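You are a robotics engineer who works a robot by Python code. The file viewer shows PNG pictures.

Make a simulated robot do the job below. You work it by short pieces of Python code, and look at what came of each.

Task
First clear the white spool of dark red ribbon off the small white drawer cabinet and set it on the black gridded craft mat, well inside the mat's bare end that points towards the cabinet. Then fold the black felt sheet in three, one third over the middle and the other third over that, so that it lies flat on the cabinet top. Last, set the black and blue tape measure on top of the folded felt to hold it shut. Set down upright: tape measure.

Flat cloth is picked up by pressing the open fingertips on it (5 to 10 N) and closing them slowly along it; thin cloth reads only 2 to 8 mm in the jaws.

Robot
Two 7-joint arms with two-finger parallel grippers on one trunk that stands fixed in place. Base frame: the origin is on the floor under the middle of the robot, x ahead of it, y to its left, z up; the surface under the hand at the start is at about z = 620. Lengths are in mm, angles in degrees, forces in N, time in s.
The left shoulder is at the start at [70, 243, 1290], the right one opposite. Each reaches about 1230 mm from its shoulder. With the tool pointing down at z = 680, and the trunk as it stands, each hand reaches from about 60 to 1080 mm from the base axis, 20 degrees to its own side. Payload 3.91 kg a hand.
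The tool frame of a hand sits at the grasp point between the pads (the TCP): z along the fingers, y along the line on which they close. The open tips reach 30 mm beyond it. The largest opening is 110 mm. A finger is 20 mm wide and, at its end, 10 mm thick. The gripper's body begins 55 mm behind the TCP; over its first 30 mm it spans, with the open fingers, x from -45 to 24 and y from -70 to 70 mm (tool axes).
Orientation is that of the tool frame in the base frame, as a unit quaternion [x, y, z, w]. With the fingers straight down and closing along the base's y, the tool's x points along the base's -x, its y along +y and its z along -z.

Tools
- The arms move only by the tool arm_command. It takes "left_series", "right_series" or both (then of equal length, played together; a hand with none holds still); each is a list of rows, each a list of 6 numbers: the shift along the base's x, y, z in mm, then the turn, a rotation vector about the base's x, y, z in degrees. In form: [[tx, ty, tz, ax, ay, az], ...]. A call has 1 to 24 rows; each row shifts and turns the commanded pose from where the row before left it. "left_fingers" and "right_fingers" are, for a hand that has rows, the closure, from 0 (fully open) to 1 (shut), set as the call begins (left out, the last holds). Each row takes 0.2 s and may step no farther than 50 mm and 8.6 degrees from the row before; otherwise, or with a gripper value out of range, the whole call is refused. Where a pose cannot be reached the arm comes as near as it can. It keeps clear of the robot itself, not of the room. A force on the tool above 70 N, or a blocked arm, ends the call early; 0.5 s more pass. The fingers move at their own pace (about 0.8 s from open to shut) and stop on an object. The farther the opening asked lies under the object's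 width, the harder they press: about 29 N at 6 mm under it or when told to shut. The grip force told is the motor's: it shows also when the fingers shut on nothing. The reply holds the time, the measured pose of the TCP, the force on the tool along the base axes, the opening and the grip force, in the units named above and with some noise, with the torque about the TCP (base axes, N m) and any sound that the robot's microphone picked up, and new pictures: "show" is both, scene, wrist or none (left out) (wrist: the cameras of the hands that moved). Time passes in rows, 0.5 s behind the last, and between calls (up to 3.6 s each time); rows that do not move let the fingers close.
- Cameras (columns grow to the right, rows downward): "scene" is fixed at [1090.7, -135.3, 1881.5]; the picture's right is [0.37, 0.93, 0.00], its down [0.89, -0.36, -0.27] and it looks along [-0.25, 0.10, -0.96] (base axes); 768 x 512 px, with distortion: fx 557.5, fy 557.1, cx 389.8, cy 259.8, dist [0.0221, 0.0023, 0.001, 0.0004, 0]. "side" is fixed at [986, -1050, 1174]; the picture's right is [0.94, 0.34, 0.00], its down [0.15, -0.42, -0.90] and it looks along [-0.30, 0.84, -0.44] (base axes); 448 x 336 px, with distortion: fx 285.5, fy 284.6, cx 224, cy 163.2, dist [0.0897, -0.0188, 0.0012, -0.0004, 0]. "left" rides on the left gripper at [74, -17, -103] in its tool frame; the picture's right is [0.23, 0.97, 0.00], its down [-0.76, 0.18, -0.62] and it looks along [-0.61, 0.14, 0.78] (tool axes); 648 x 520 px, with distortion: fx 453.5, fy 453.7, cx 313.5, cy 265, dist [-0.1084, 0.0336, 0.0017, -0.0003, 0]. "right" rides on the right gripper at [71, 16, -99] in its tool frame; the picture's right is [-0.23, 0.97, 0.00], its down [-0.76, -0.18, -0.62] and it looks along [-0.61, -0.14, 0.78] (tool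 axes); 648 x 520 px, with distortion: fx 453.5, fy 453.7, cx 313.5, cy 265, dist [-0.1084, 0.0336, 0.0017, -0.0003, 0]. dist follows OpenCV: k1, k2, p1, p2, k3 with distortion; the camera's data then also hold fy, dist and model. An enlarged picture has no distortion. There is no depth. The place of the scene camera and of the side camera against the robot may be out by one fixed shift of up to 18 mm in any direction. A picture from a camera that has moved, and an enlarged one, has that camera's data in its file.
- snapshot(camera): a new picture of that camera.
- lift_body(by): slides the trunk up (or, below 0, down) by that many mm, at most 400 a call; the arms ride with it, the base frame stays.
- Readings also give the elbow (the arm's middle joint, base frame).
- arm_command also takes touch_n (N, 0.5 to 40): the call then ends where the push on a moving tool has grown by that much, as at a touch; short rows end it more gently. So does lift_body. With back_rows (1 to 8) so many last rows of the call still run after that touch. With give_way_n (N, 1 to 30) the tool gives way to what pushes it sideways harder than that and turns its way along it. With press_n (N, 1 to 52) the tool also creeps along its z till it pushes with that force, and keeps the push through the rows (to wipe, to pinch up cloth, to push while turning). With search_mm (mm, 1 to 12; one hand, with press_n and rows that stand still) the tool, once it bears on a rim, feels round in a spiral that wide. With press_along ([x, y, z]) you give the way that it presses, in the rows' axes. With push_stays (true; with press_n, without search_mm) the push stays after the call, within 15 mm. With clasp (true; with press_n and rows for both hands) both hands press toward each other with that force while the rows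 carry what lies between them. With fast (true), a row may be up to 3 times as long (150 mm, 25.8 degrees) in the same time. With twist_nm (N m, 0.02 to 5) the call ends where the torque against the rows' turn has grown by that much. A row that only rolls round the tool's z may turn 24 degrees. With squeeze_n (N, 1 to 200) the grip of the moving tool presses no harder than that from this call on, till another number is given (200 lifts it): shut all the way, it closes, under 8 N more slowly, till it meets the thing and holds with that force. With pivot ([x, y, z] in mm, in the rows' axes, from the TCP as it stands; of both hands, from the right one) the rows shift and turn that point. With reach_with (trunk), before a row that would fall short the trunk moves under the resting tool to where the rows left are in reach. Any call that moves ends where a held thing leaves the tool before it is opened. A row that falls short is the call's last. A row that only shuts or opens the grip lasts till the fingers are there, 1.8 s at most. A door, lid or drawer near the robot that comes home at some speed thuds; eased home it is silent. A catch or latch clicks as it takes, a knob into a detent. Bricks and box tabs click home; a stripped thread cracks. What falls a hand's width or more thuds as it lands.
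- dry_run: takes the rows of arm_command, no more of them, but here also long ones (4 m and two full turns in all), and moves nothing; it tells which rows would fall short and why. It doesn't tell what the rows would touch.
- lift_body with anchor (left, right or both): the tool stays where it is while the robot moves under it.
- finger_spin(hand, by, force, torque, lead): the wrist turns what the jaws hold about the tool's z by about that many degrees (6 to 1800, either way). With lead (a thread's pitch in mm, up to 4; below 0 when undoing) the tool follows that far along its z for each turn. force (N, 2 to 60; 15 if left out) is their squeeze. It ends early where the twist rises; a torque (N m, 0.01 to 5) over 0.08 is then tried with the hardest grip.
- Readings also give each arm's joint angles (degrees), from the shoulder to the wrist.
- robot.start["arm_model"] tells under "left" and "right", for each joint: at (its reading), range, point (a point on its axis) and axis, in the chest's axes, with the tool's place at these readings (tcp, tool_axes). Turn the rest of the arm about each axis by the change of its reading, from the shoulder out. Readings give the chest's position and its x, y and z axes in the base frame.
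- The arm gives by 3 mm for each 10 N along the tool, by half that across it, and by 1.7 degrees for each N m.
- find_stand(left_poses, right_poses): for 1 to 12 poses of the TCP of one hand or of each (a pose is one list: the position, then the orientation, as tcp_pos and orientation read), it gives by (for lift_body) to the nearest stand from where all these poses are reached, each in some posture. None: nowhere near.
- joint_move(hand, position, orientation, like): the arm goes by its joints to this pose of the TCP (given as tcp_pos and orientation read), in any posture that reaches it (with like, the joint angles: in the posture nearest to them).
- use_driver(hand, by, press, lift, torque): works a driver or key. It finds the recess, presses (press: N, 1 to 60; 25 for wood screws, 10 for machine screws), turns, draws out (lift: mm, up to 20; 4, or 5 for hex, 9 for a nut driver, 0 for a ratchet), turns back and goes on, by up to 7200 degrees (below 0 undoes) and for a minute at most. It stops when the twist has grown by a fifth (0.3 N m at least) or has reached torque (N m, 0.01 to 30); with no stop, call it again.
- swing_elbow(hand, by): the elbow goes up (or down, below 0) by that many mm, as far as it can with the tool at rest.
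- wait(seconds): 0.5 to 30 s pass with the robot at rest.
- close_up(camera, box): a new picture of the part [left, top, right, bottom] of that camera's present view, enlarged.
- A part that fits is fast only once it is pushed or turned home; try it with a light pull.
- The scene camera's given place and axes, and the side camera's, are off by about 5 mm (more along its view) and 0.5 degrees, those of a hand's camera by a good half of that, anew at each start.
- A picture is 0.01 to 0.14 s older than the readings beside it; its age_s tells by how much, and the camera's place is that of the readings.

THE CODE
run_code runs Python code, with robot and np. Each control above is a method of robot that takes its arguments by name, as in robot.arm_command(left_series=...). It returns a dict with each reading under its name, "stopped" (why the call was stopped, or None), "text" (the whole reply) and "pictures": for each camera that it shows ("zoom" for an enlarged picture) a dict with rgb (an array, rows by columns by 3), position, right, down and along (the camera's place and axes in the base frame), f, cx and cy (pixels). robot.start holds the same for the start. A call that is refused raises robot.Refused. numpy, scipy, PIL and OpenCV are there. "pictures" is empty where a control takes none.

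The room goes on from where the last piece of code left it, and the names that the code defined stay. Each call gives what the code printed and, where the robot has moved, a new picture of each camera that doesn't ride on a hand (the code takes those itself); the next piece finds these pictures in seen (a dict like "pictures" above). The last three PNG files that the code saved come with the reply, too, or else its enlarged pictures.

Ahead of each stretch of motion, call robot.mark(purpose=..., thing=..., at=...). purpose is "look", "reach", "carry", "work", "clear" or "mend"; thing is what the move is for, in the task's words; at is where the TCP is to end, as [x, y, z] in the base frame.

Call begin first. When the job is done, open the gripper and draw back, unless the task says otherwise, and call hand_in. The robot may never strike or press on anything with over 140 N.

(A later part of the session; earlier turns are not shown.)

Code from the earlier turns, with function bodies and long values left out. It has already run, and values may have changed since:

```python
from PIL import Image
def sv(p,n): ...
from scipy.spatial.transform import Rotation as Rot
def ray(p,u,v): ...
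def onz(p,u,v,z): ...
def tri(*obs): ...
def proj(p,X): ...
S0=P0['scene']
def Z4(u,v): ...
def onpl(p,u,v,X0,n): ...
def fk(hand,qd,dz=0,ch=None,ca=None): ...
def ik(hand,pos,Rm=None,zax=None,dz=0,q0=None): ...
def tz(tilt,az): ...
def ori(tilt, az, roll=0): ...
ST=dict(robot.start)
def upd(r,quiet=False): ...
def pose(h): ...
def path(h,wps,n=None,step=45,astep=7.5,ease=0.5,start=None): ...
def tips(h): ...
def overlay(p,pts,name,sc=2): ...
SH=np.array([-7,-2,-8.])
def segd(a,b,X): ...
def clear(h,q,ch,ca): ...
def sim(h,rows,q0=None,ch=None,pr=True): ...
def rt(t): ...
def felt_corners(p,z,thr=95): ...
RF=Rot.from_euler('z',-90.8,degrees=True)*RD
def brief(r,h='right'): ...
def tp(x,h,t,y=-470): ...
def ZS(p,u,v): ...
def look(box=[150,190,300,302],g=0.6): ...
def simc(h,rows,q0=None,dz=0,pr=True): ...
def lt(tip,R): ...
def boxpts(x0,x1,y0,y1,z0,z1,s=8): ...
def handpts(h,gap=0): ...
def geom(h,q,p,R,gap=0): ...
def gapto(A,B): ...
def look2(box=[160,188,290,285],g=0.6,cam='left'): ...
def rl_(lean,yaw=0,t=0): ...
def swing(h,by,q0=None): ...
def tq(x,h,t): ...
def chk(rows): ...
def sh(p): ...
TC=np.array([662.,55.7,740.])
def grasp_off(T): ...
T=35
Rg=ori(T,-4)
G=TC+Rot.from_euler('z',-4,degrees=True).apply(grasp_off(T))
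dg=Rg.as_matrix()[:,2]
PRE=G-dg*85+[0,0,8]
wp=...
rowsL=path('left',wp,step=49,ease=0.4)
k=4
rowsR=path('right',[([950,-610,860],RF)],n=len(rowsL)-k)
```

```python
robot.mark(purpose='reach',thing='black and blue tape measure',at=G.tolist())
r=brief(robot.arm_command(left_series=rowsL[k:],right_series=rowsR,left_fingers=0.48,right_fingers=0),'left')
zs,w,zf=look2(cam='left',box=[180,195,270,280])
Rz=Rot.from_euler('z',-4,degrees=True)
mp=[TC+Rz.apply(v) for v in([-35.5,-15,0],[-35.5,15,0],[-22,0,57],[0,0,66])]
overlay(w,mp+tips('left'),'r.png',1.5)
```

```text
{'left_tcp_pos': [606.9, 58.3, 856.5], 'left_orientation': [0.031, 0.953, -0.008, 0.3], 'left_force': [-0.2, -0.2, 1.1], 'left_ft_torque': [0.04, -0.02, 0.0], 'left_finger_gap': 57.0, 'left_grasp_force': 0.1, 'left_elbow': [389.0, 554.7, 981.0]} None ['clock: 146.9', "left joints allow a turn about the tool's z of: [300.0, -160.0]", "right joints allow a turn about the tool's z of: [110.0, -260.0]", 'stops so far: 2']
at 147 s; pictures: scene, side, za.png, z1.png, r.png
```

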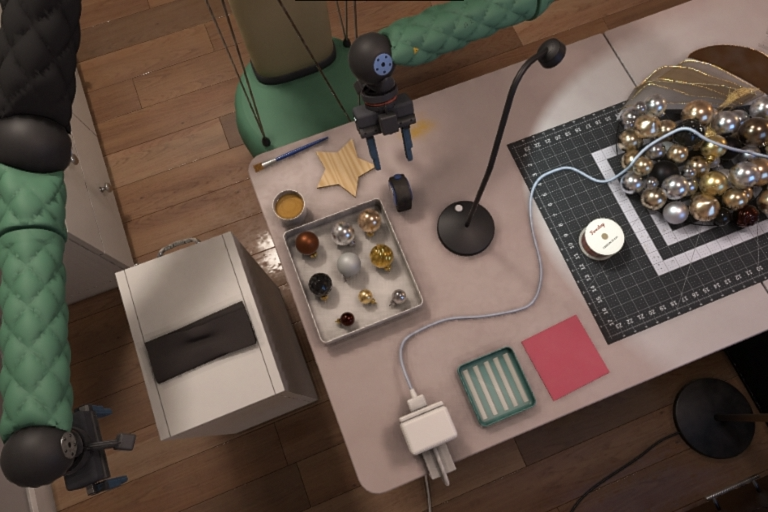

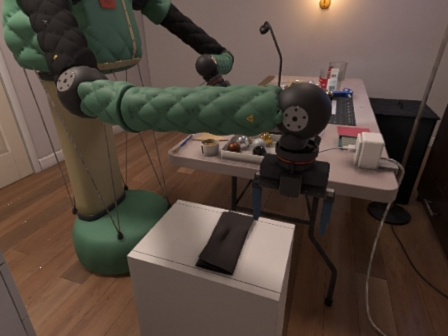

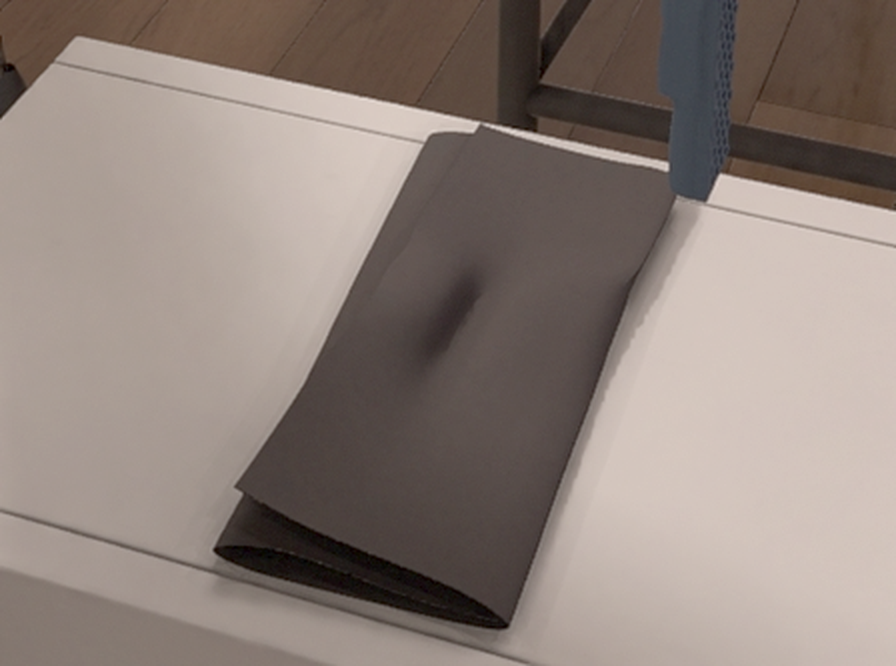

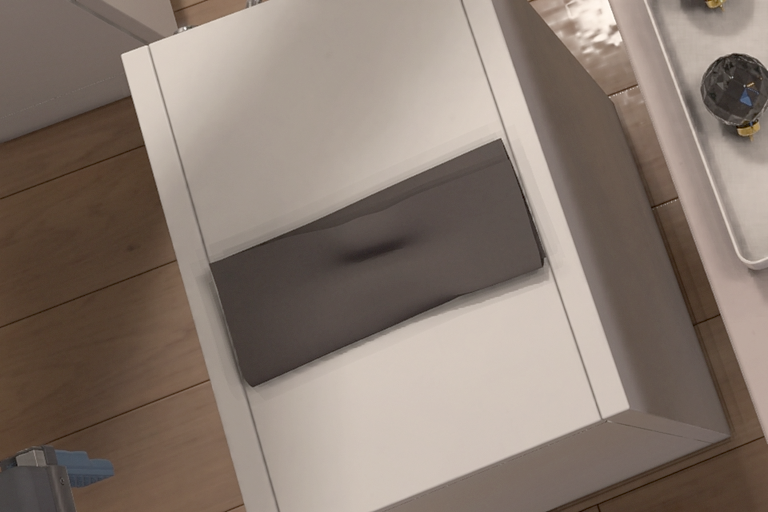

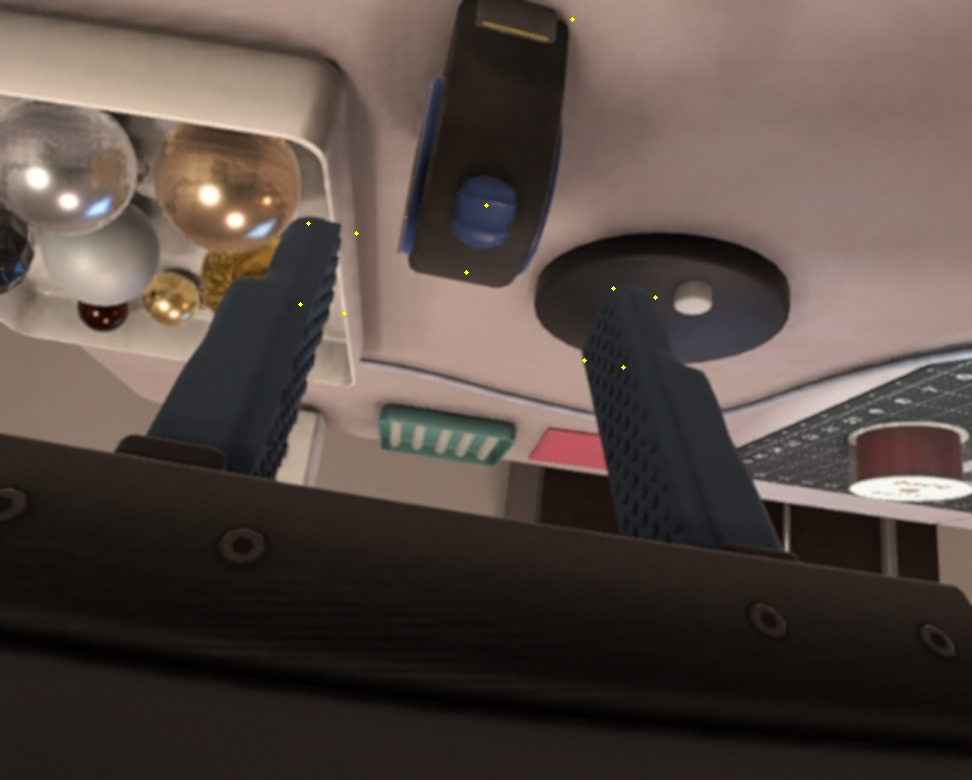

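```python
zfF=zf
rows=path('left',[(G+[0,0.5,0],Rg)],step=22,ease=0.6)
r=brief(robot.arm_command(left_series=rows,show='wrist'),'left')
w=r['pictures']['left'];overlay(w,mp,'l.png',1.2)
assert not r['stopped'] and np.linalg.norm(r['left_force'])<3
r=brief(robot.arm_command(left_series=[[0]*6],left_fingers=1,squeeze_n=25,show='wrist'),'left')
wG=r['pictures']['left'];overlay(wG,mp,'r.png',1.2)
zq=robot.close_up(camera='scene',box=[330,130,470,240])['pictures']['zoom'];sv(zq,'z1.png')
```

```text
{'left_tcp_pos': [659.9, 55.8, 781.0], 'left_orientation': [0.037, 0.952, -0.011, 0.302], 'left_force': [0.3, 0.6, -0.2], 'left_ft_torque': [-0.02, 0.01, -0.02], 'left_finger_gap': 57.0, 'left_grasp_force': 0.1, 'left_elbow': [384.6, 540.6, 966.0]} None ['clock: 148.7', "left joints allow a turn about the tool's z of: [300.0, -160.0]", 'stops so far: 2']
{'left_tcp_pos': [660.4, 55.7, 781.3], 'left_orientation': [0.036, 0.952, -0.012, 0.302], 'left_force': [-0.2, 0.7, 1.1], 'left_mean force': [-0.03, 0.11, 0.39], 'left_ft_torque': [-0.01, -0.03, 0.02], 'left_finger_gap': 31.8, 'left_grasp_force': 23.0, 'left_elbow': [383.4, 539.0, 963.6]} None ['clock: 150.1', "left joints allow a turn about the tool's z of: [300.0, -160.0]", 'stops so far: 2']
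at 150 s; pictures: scene, side, l.png, r.png, z1.png
```

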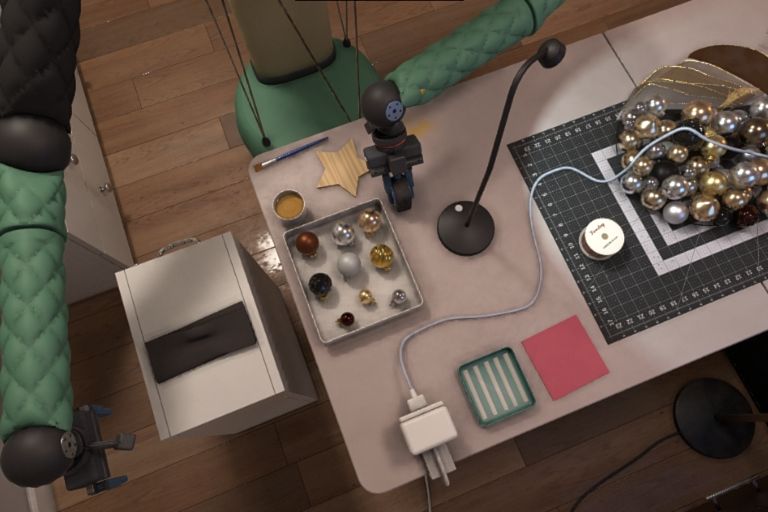

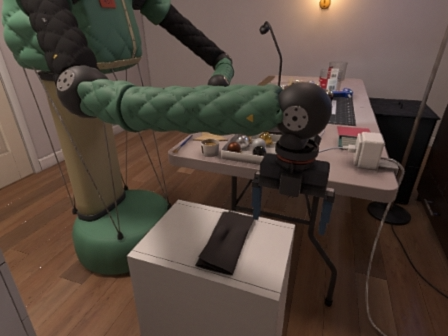

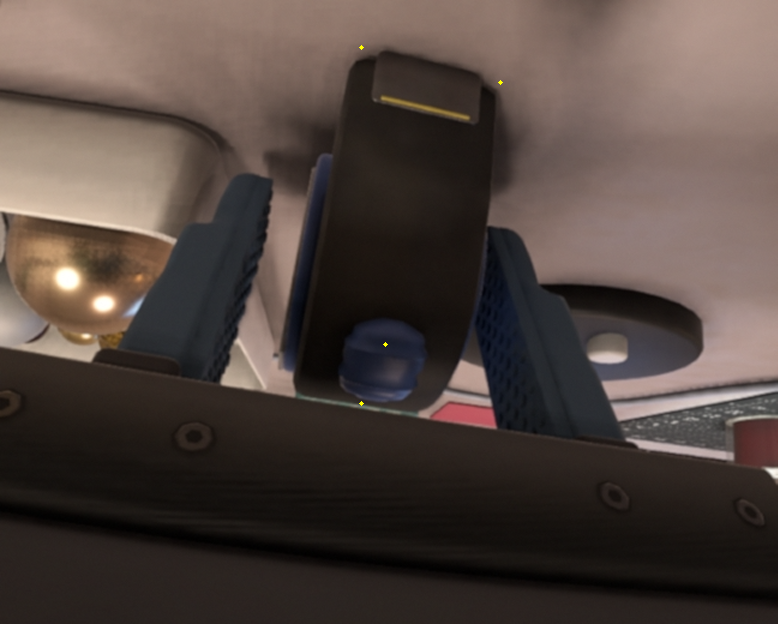

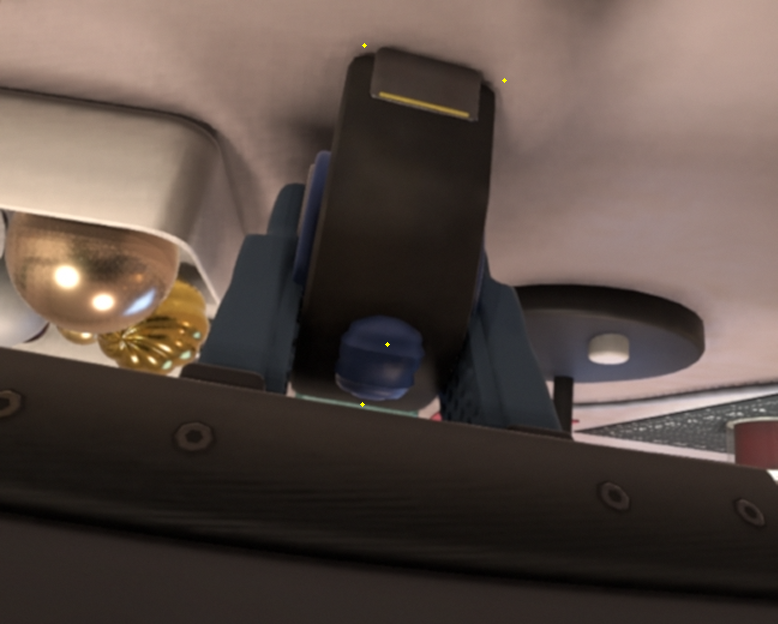

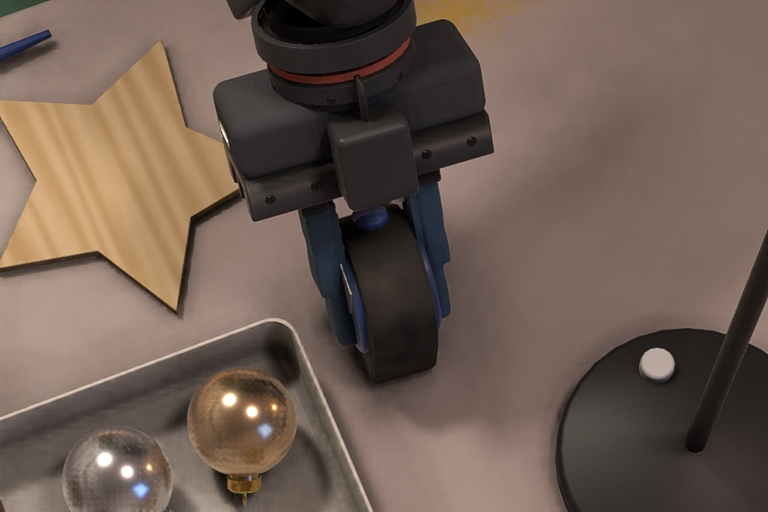

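```python
C=np.array([onz(zfF,*uv,640)+SH for uv in [(210,263),(501,139),(543,265),(251,386)]]);print(C,C.mean(0))
p,R=pose('left');az=-56
Rp=Rot.from_euler('z',az+4,degrees=True)*Rg
off=Rot.from_euler('z',az+4,degrees=True).apply(p-np.array([663.5,55.7,740]))
Pp=np.array([779,-467,621.])+off;print(Pp)
wp=[(p+[-6,2,55],Rg),([660,-30,880],ori(T,-12)),([700,-260,875],ori(T,-40)),([762,-440,800],Rp),(Pp+[0,0,32],Rp)]
rows=path('left',wp,step=45,ease=0.4);GR=geom('right',ST['right_joint angles'],*pose('right'),gap=110);chk(rows+[[0,0,-27,0,0,0]]);print(len(rows))
print(robot.dry_run(left_series=rows[:24])['text'])
```

```text
[[ 733.5 -580.3  632. ]
 [ 724.9 -353.1  632. ]
 [ 826.5 -353.4  632. ]
 [ 830.6 -576.2  632. ]] [ 778.9 -465.8  632. ]
[ 777.1 -464.6  662.3]
[675.  56. 777.] [601, 508, 496] bau 194 lamp 84 wing 458 hand-table -23 [ 38. 118.]
[673.  56. 796.] [600, 504, 494] bau 212 lamp 85 wing 466 hand-table -4 [ 38. 120.]
[672.  56. 812.] [599, 500, 492] bau 226 lamp 86 wing 470 hand-table 11 [ 38. 121.]
[672.  48. 826.] [592, 492, 487] bau 238 lamp 90 wing 465 hand-table 26 [ 38. 122.]
[673.  25. 841.] [573, 471, 469] bau 249 lamp 105 wing 448 hand-table 40 [ 36. 122.]
[675.  -8. 852.] [546, 442, 441] bau 255 lamp 127 wing 422 hand-table 51 [ 32. 121.]
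[677. -41. 855.] [521, 413, 416] bau 253 lamp 134 wing 394 hand-table 55 [ 29. 119.]
[681. -75. 855.] [497, 386, 393] bau 248 lamp 131 wing 365 hand-table 55 [ 27. 117.]
[ 685. -112.  855.] [470, 356, 367] bau 241 lamp 124 wing 333 hand-table 54 [ 24. 114.]
[ 691. -152.  854.] [436, 324, 340] bau 233 lamp 119 wing 299 hand-table 53 [ 20. 111.]
[ 698. -194.  853.] [401, 290, 311] bau 225 lamp 116 wing 266 hand-table 52 [ 17. 107.]
[ 706. -235.  852.] [367, 257, 283] bau 219 lamp 112 wing 236 hand-table 51 [ 13. 103.]
[ 714. -275.  850.] [336, 226, 256] bau 215 lamp 108 wing 210 hand-table 98 [10. 98.]
[ 725. -316.  844.] [304, 195, 225] bau 209 lamp 105 wing 181 hand-table 92 [ 6. 93.]
[ 737. -358.  833.] [271, 167, 194] bau 204 lamp 110 wing 152 hand-table 104 [ 2. 86.]
[ 749. -395.  819.] [234, 145, 167] bau 201 lamp 124 wing 126 hand-table 192 [-2. 80.]
[ 760. -424.  803.] [205, 132, 147] bau 202 lamp 142 wing 108 hand-table 176 [-5. 73.]
[ 768. -445.  787.] [187, 130, 138] bau 194 lamp 159 wing 97 hand-table 160 [-8. 68.]
[ 773. -456.  772.] [178, 133, 135] bau 184 lamp 172 wing 90 hand-table 145 [-10.  64.]
[ 777. -465.  753.] [176, 138, 135] bau 172 lamp 187 wing 83 hand-table 126 [-11.  60.]
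[ 780. -471.  732.] [179, 146, 139] bau 160 lamp 203 wing 80 hand-table 106 [-13.  57.]
[ 783. -475.  711.] [174, 157, 146] bau 147 lamp 217 wing 65 hand-table 84 [-14.  53.]
[ 785. -478.  690.] [173, 171, 156] bau 133 lamp 228 wing 48 hand-table 64 [-15.  50.]
[ 787. -479.  670.] [176, 186, 168] bau 119 lamp 238 wing 35 hand-table 43 [-16.  46.]
[ 787. -479.  643.] [185, 208, 185] bau 101 lamp 252 wing 29 hand-table 16 [-18.  42.]
24
every row is in reach
at 150 s; pictures: scene, side
```

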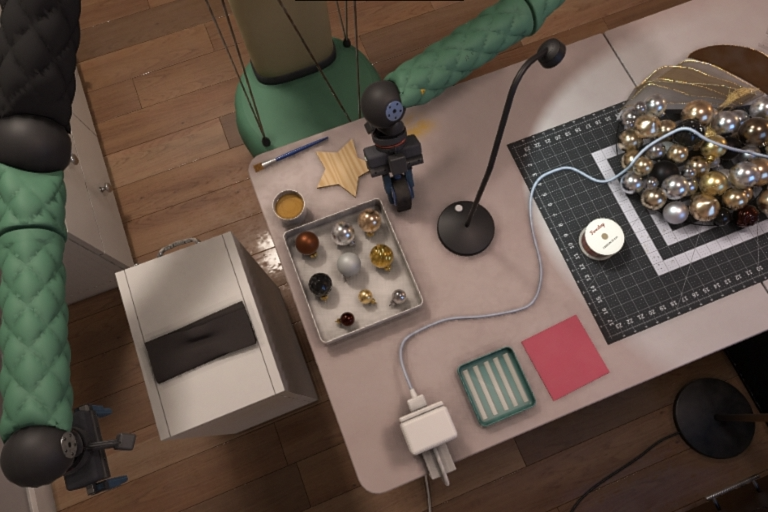

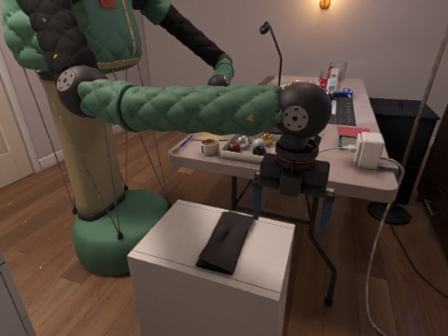

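```python
robot.mark(purpose='carry',thing='black and blue tape measure',at=(Pp+[0,0,5]).tolist())
r=brief(robot.arm_command(left_series=rows),'left')
zs,w,zf=look2(cam='left',box=[180,195,270,280])
```

```text
{'left_tcp_pos': [778.5, -464.4, 696.8], 'left_orientation': [0.448, 0.842, -0.14, 0.266], 'left_force': [0.2, -0.1, -2.6], 'left_ft_torque': [-0.03, 0.0, 0.03], 'left_finger_gap': 31.8, 'left_grasp_force': 23.3, 'left_elbow': [484.5, 58.7, 989.6]} None ['clock: 156.0', "left joints allow a turn about the tool's z of: [200.0, -60.0]", 'stops so far: 2']
at 156 s; pictures: scene, side, za.png, r.png, z1.png
```

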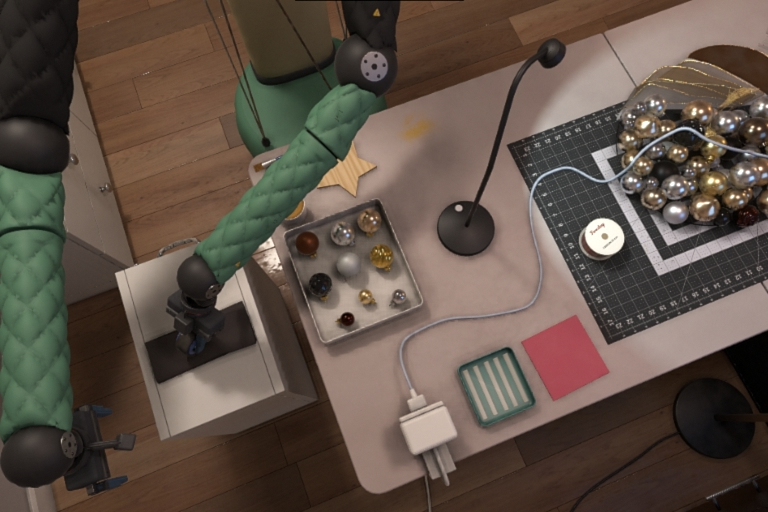

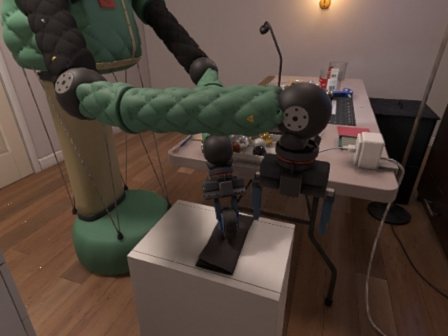

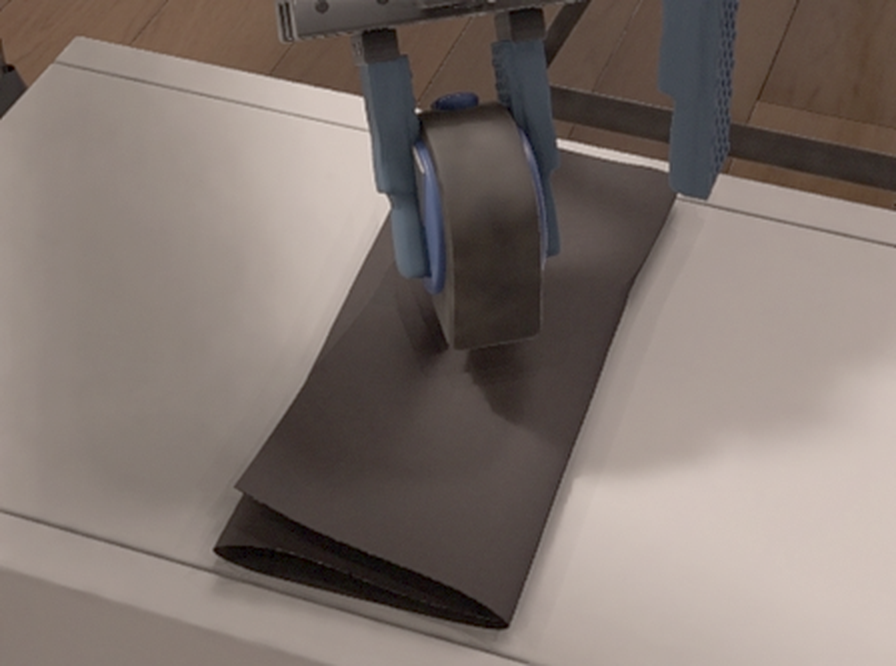

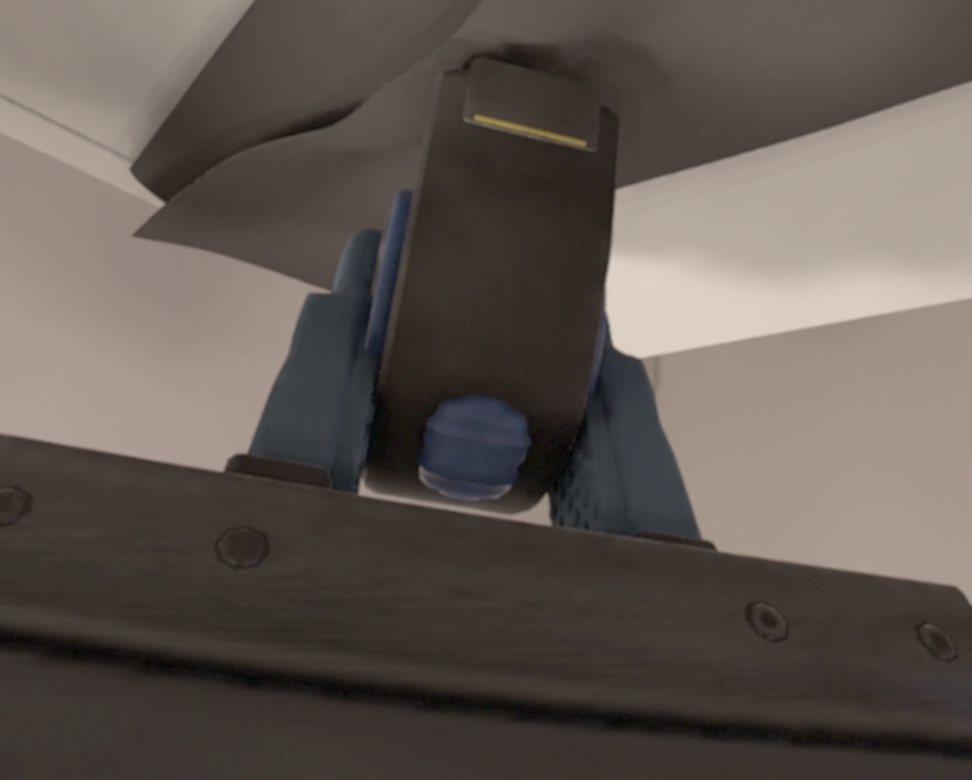

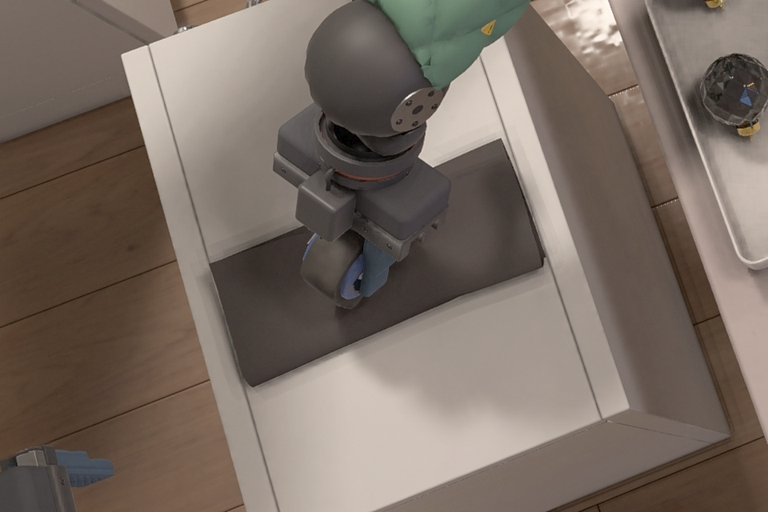

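```python
r=brief(robot.arm_command(left_series=[[0,0,-6,0,0,0]]*3+[[0,0,-2.5,0,0,0]]*8,touch_n=5),'left')
zs,w,zf=look2(cam='left',box=[180,195,270,280])
```

```text
{'left_tcp_pos': [776.9, -464.6, 665.7], 'left_orientation': [0.447, 0.843, -0.14, 0.266], 'left_force': [-0.8, -0.9, -0.5], 'left_ft_torque': [0.04, 0.0, 0.01], 'left_finger_gap': 31.8, 'left_grasp_force': 23.2, 'left_elbow': [470.1, 47.1, 984.5]} stopped in row 10 (left hand): the force on the tool changed by as much as was asked; the commanded pose now lies on the row's line, as far along as the tool got ['clock: 158.7', "left joints allow a turn about the tool's z of: [190.0, -40.0]", 'stops so far: 2', "stopped in row 10 (left hand): the force on the tool changed by as much as was asked; the commanded pose now lies on the row's line, as far along as the tool got"]
at 159 s; pictures: scene, side, za.png, r.png, z1.png
```

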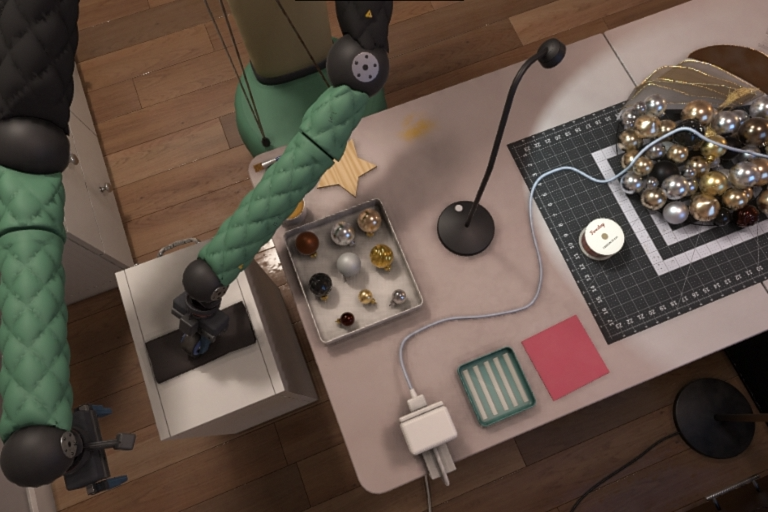

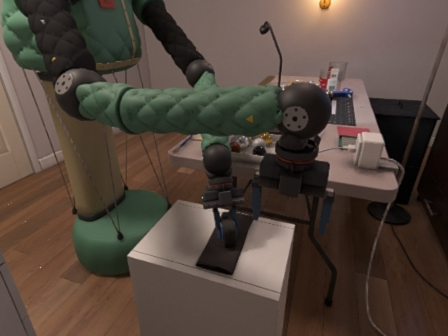

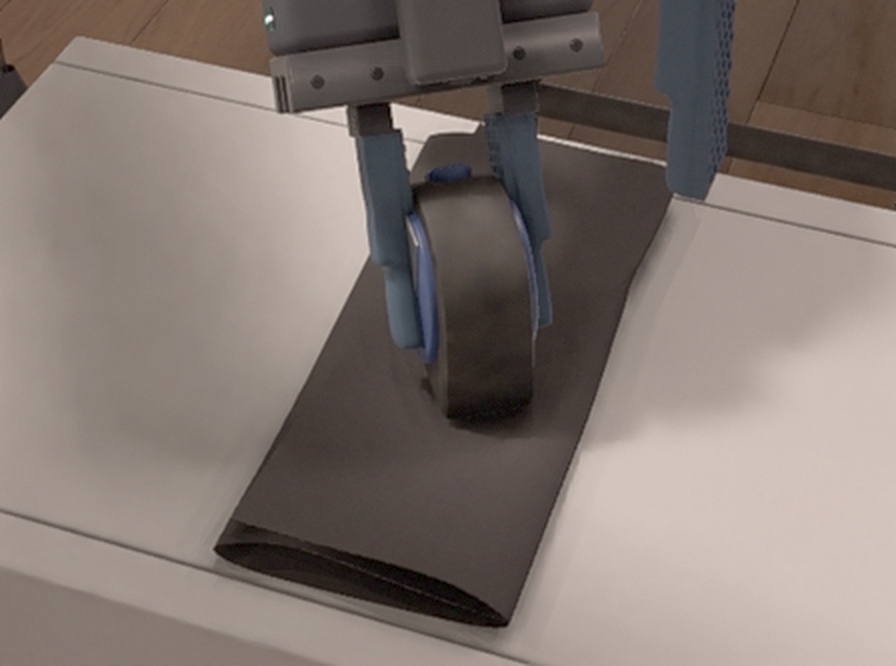

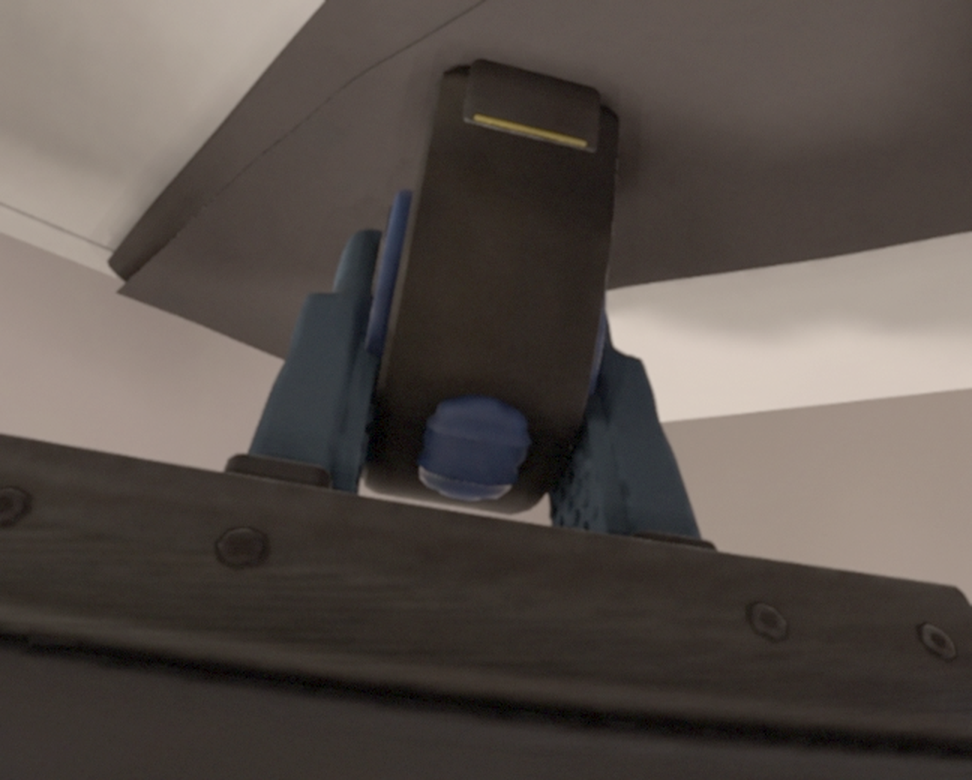

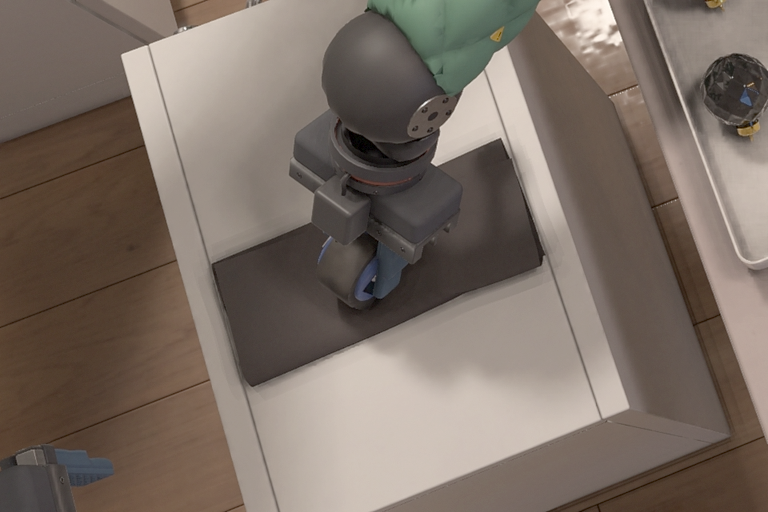

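```python
p,R=pose('left');d=R.as_matrix()[:,2]
rows=path('left',[(p-d*75+[0,0,6],R),(p-d*110+[-15,10,90],R)],step=30,ease=0.5);chk(rows)
robot.mark(purpose='clear',thing='black and blue tape measure',at=(p-d*110+[-15,10,90]).tolist())
k=5
r=brief(robot.arm_command(left_series=[[0]*6]*3+rows[:k],left_fingers=0.5),'left')
r=brief(robot.arm_command(left_series=rows[k:],left_fingers=0),'left')
zs,w,zf=look2(cam='left',box=[180,195,270,280])
```

```text
[ 783. -473.  650.] [189, 205, 183] bau 104 lamp 237 wing 30 hand-table 23 [-16.  46.]
[ 778. -466.  661.] [193, 199, 179] bau 109 lamp 225 wing 36 hand-table 34 [-14.  51.]
[ 772. -457.  678.] [199, 191, 174] bau 117 lamp 211 wing 51 hand-table 51 [-12.  55.]
[ 765. -446.  700.] [209, 180, 168] bau 131 lamp 196 wing 73 hand-table 73 [-9. 61.]
[ 757. -438.  726.] [218, 169, 162] bau 148 lamp 177 wing 75 hand-table 99 [-7. 66.]
[ 750. -430.  753.] [217, 156, 157] bau 168 lamp 159 wing 84 hand-table 126 [-5. 71.]
[ 745. -424.  777.] [219, 145, 155] bau 187 lamp 145 wing 100 hand-table 150 [-4. 74.]
[ 741. -420.  797.] [221, 138, 153] bau 196 lamp 135 wing 114 hand-table 170 [-3. 76.]
[ 738. -418.  811.] [223, 133, 153] bau 203 lamp 128 wing 126 hand-table 184 [-3. 78.]
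[ 736. -417.  821.] [224, 129, 153] bau 208 lamp 123 wing 135 hand-table 194 [-3. 79.]
{'left_tcp_pos': [747.4, -423.5, 751.3], 'left_orientation': [0.447, 0.843, -0.14, 0.266], 'left_force': [-0.6, -0.1, 0.3], 'left_ft_torque': [0.0, -0.02, 0.01], 'left_finger_gap': 55.1, 'left_grasp_force': 0.0, 'left_elbow': [508.5, 137.7, 985.3]} None ['clock: 161.0', "left joints allow a turn about the tool's z of: [230.0, -100.0]", 'stops so far: 2']
{'left_tcp_pos': [726.4, -402.6, 844.7], 'left_orientation': [0.448, 0.842, -0.141, 0.265], 'left_force': [0.3, 0.0, -0.7], 'left_ft_torque': [0.0, 0.0, -0.03], 'left_finger_gap': 109.8, 'left_grasp_force': 0.0, 'left_elbow': [533.7, 178.2, 1015.4]} None ['clock: 162.4', "left joints allow a turn about the tool's z of: [250.0, -120.0]", 'stops so far: 2']
at 162 s; pictures: scene, side, za.png, r.png, z1.png
```

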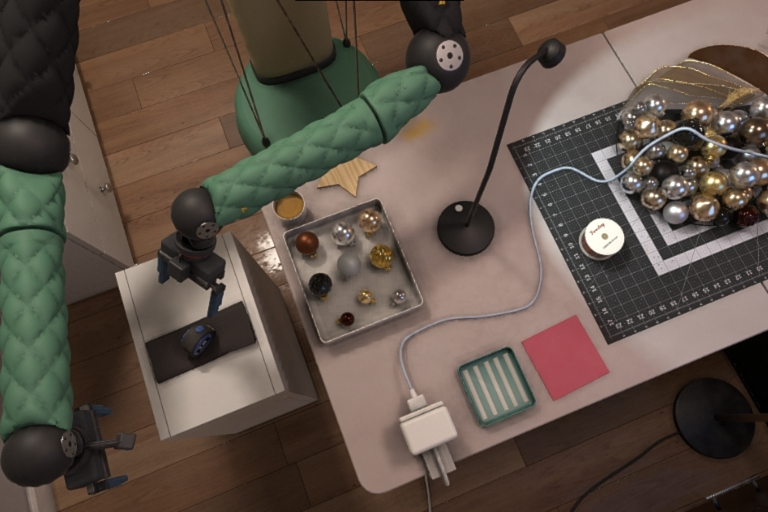

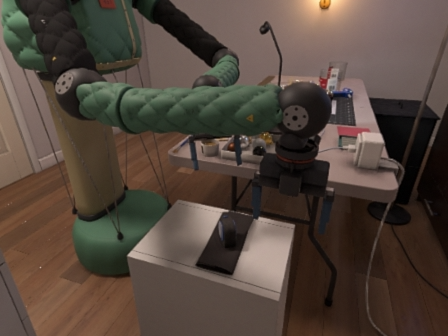

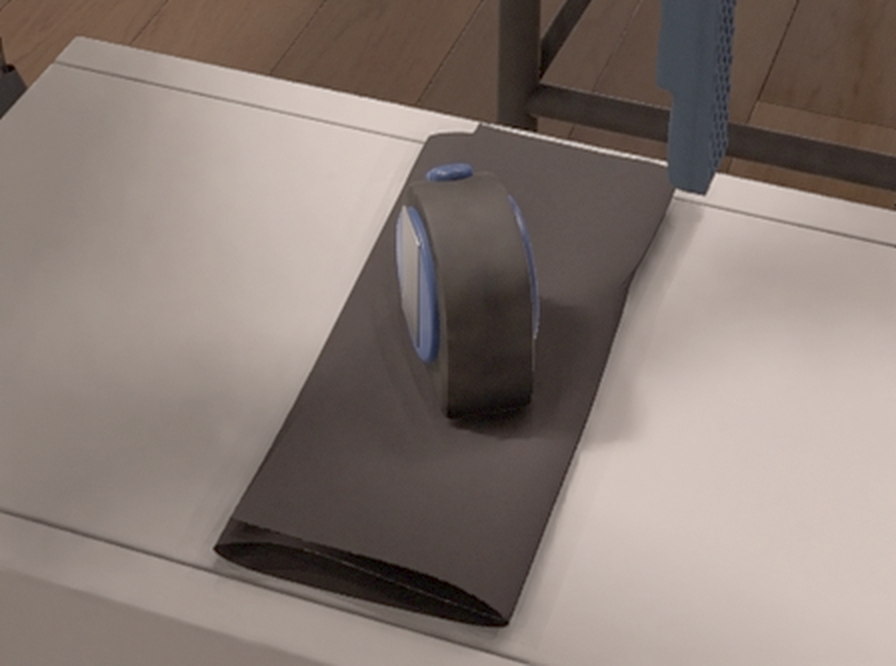

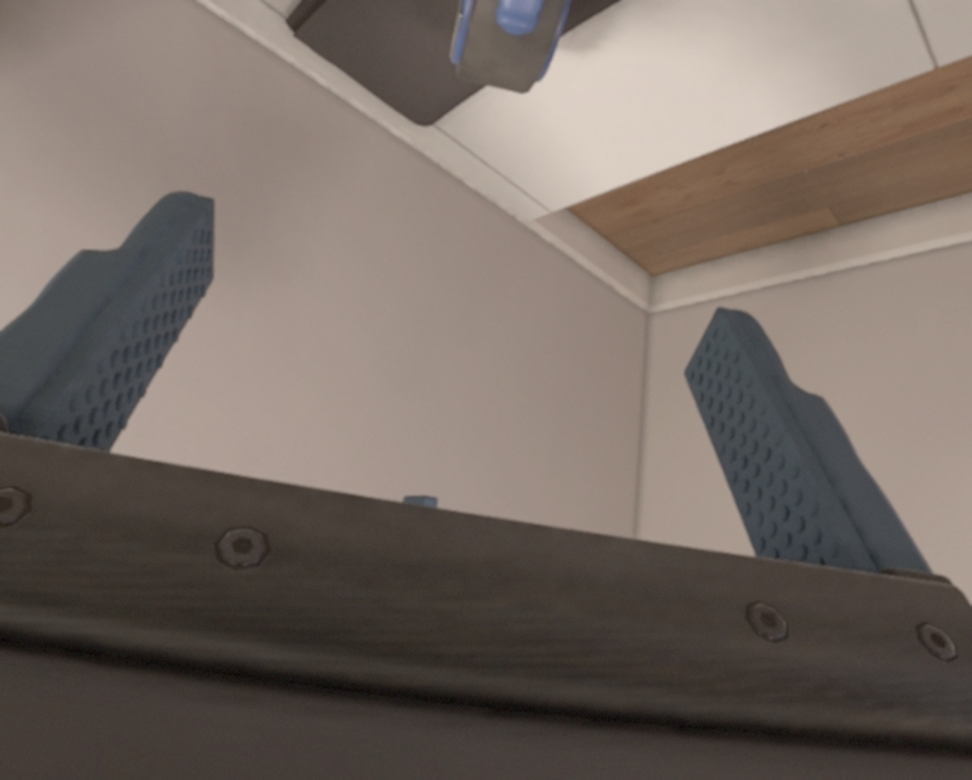

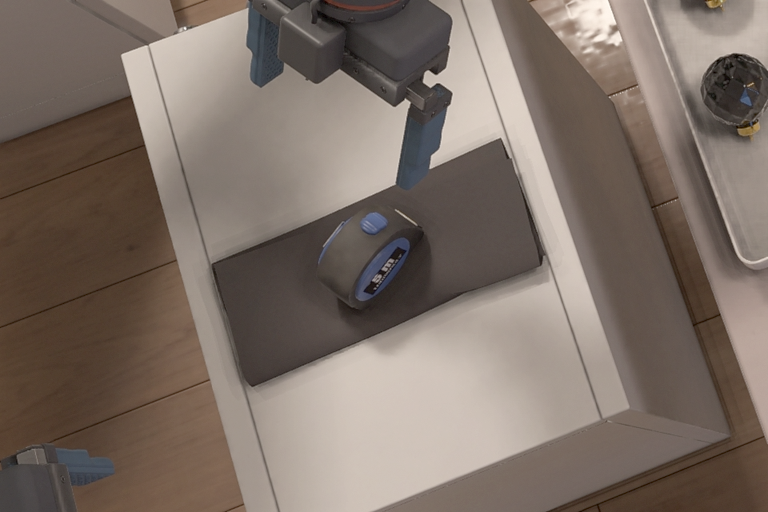

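```python
S1=robot.snapshot(camera='scene')['pictures']['scene']
C=np.array([onz(zf,*uv,638)+SH for uv in [(212,263),(501,139),(543,264),(251,385)]]);print(C)
for uv in [(232,519),(330,540),(420,562),(470,588),(330,588)]: print(uv,onpl(*ZS(zs,*uv),np.array([0,-575,0]),np.array([0,1,0]))+SH)
zm=robot.close_up(camera='scene',box=[480,90,750,350])['pictures']['zoom'];sv(zm,'z1.png')
print('spool',onz(S1,605,236,791)+SH)
a=S0['rgb'].astype(float);b=S1['rgb'].astype(float);b*=a.mean()/b.mean()
Image.fromarray(np.clip(np.abs(a-b)*3,0,255).astype(np.uint8)).resize((1152,768)).save('zb.png')
```

```text
[[ 733.5 -579.7  630. ]
 [ 724.3 -353.4  630. ]
 [ 825.4 -353.5  630. ]
 [ 829.5 -576.7  630. ]]
(232, 519) [ 738.5 -577.   638.1]
(330, 540) [ 771.5 -577.   640.7]
(420, 562) [ 800.9 -577.   641.9]
(470, 588) [ 816.9 -577.   637. ]
(330, 588) [ 771.  -577.   620.5]
spool [917.  405.3 783. ]
at 162 s; pictures: z1.png, zb.png
```

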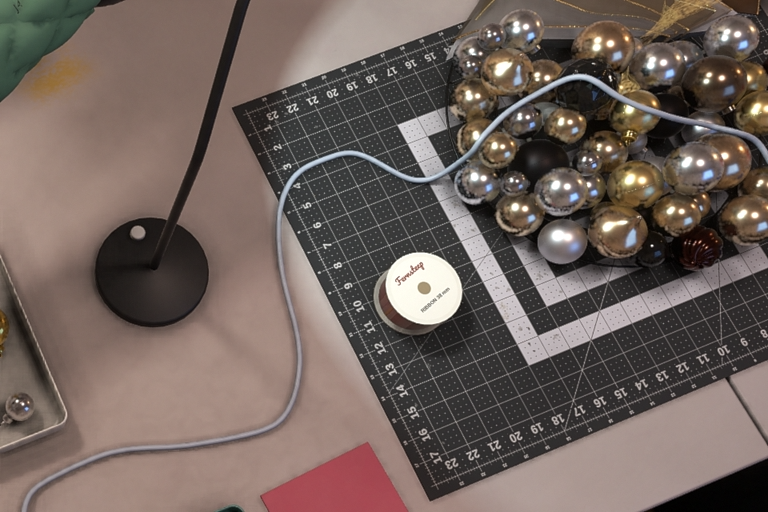

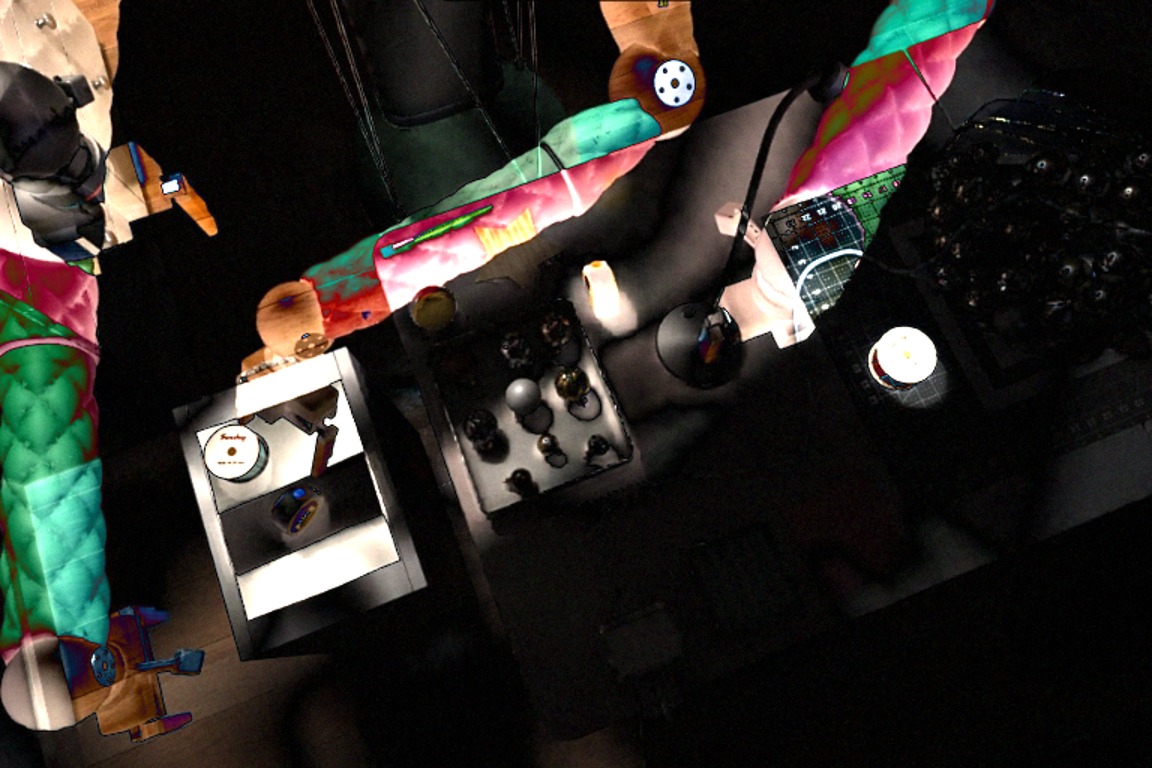

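Request:
hand_in()

```text
Handed in.
```

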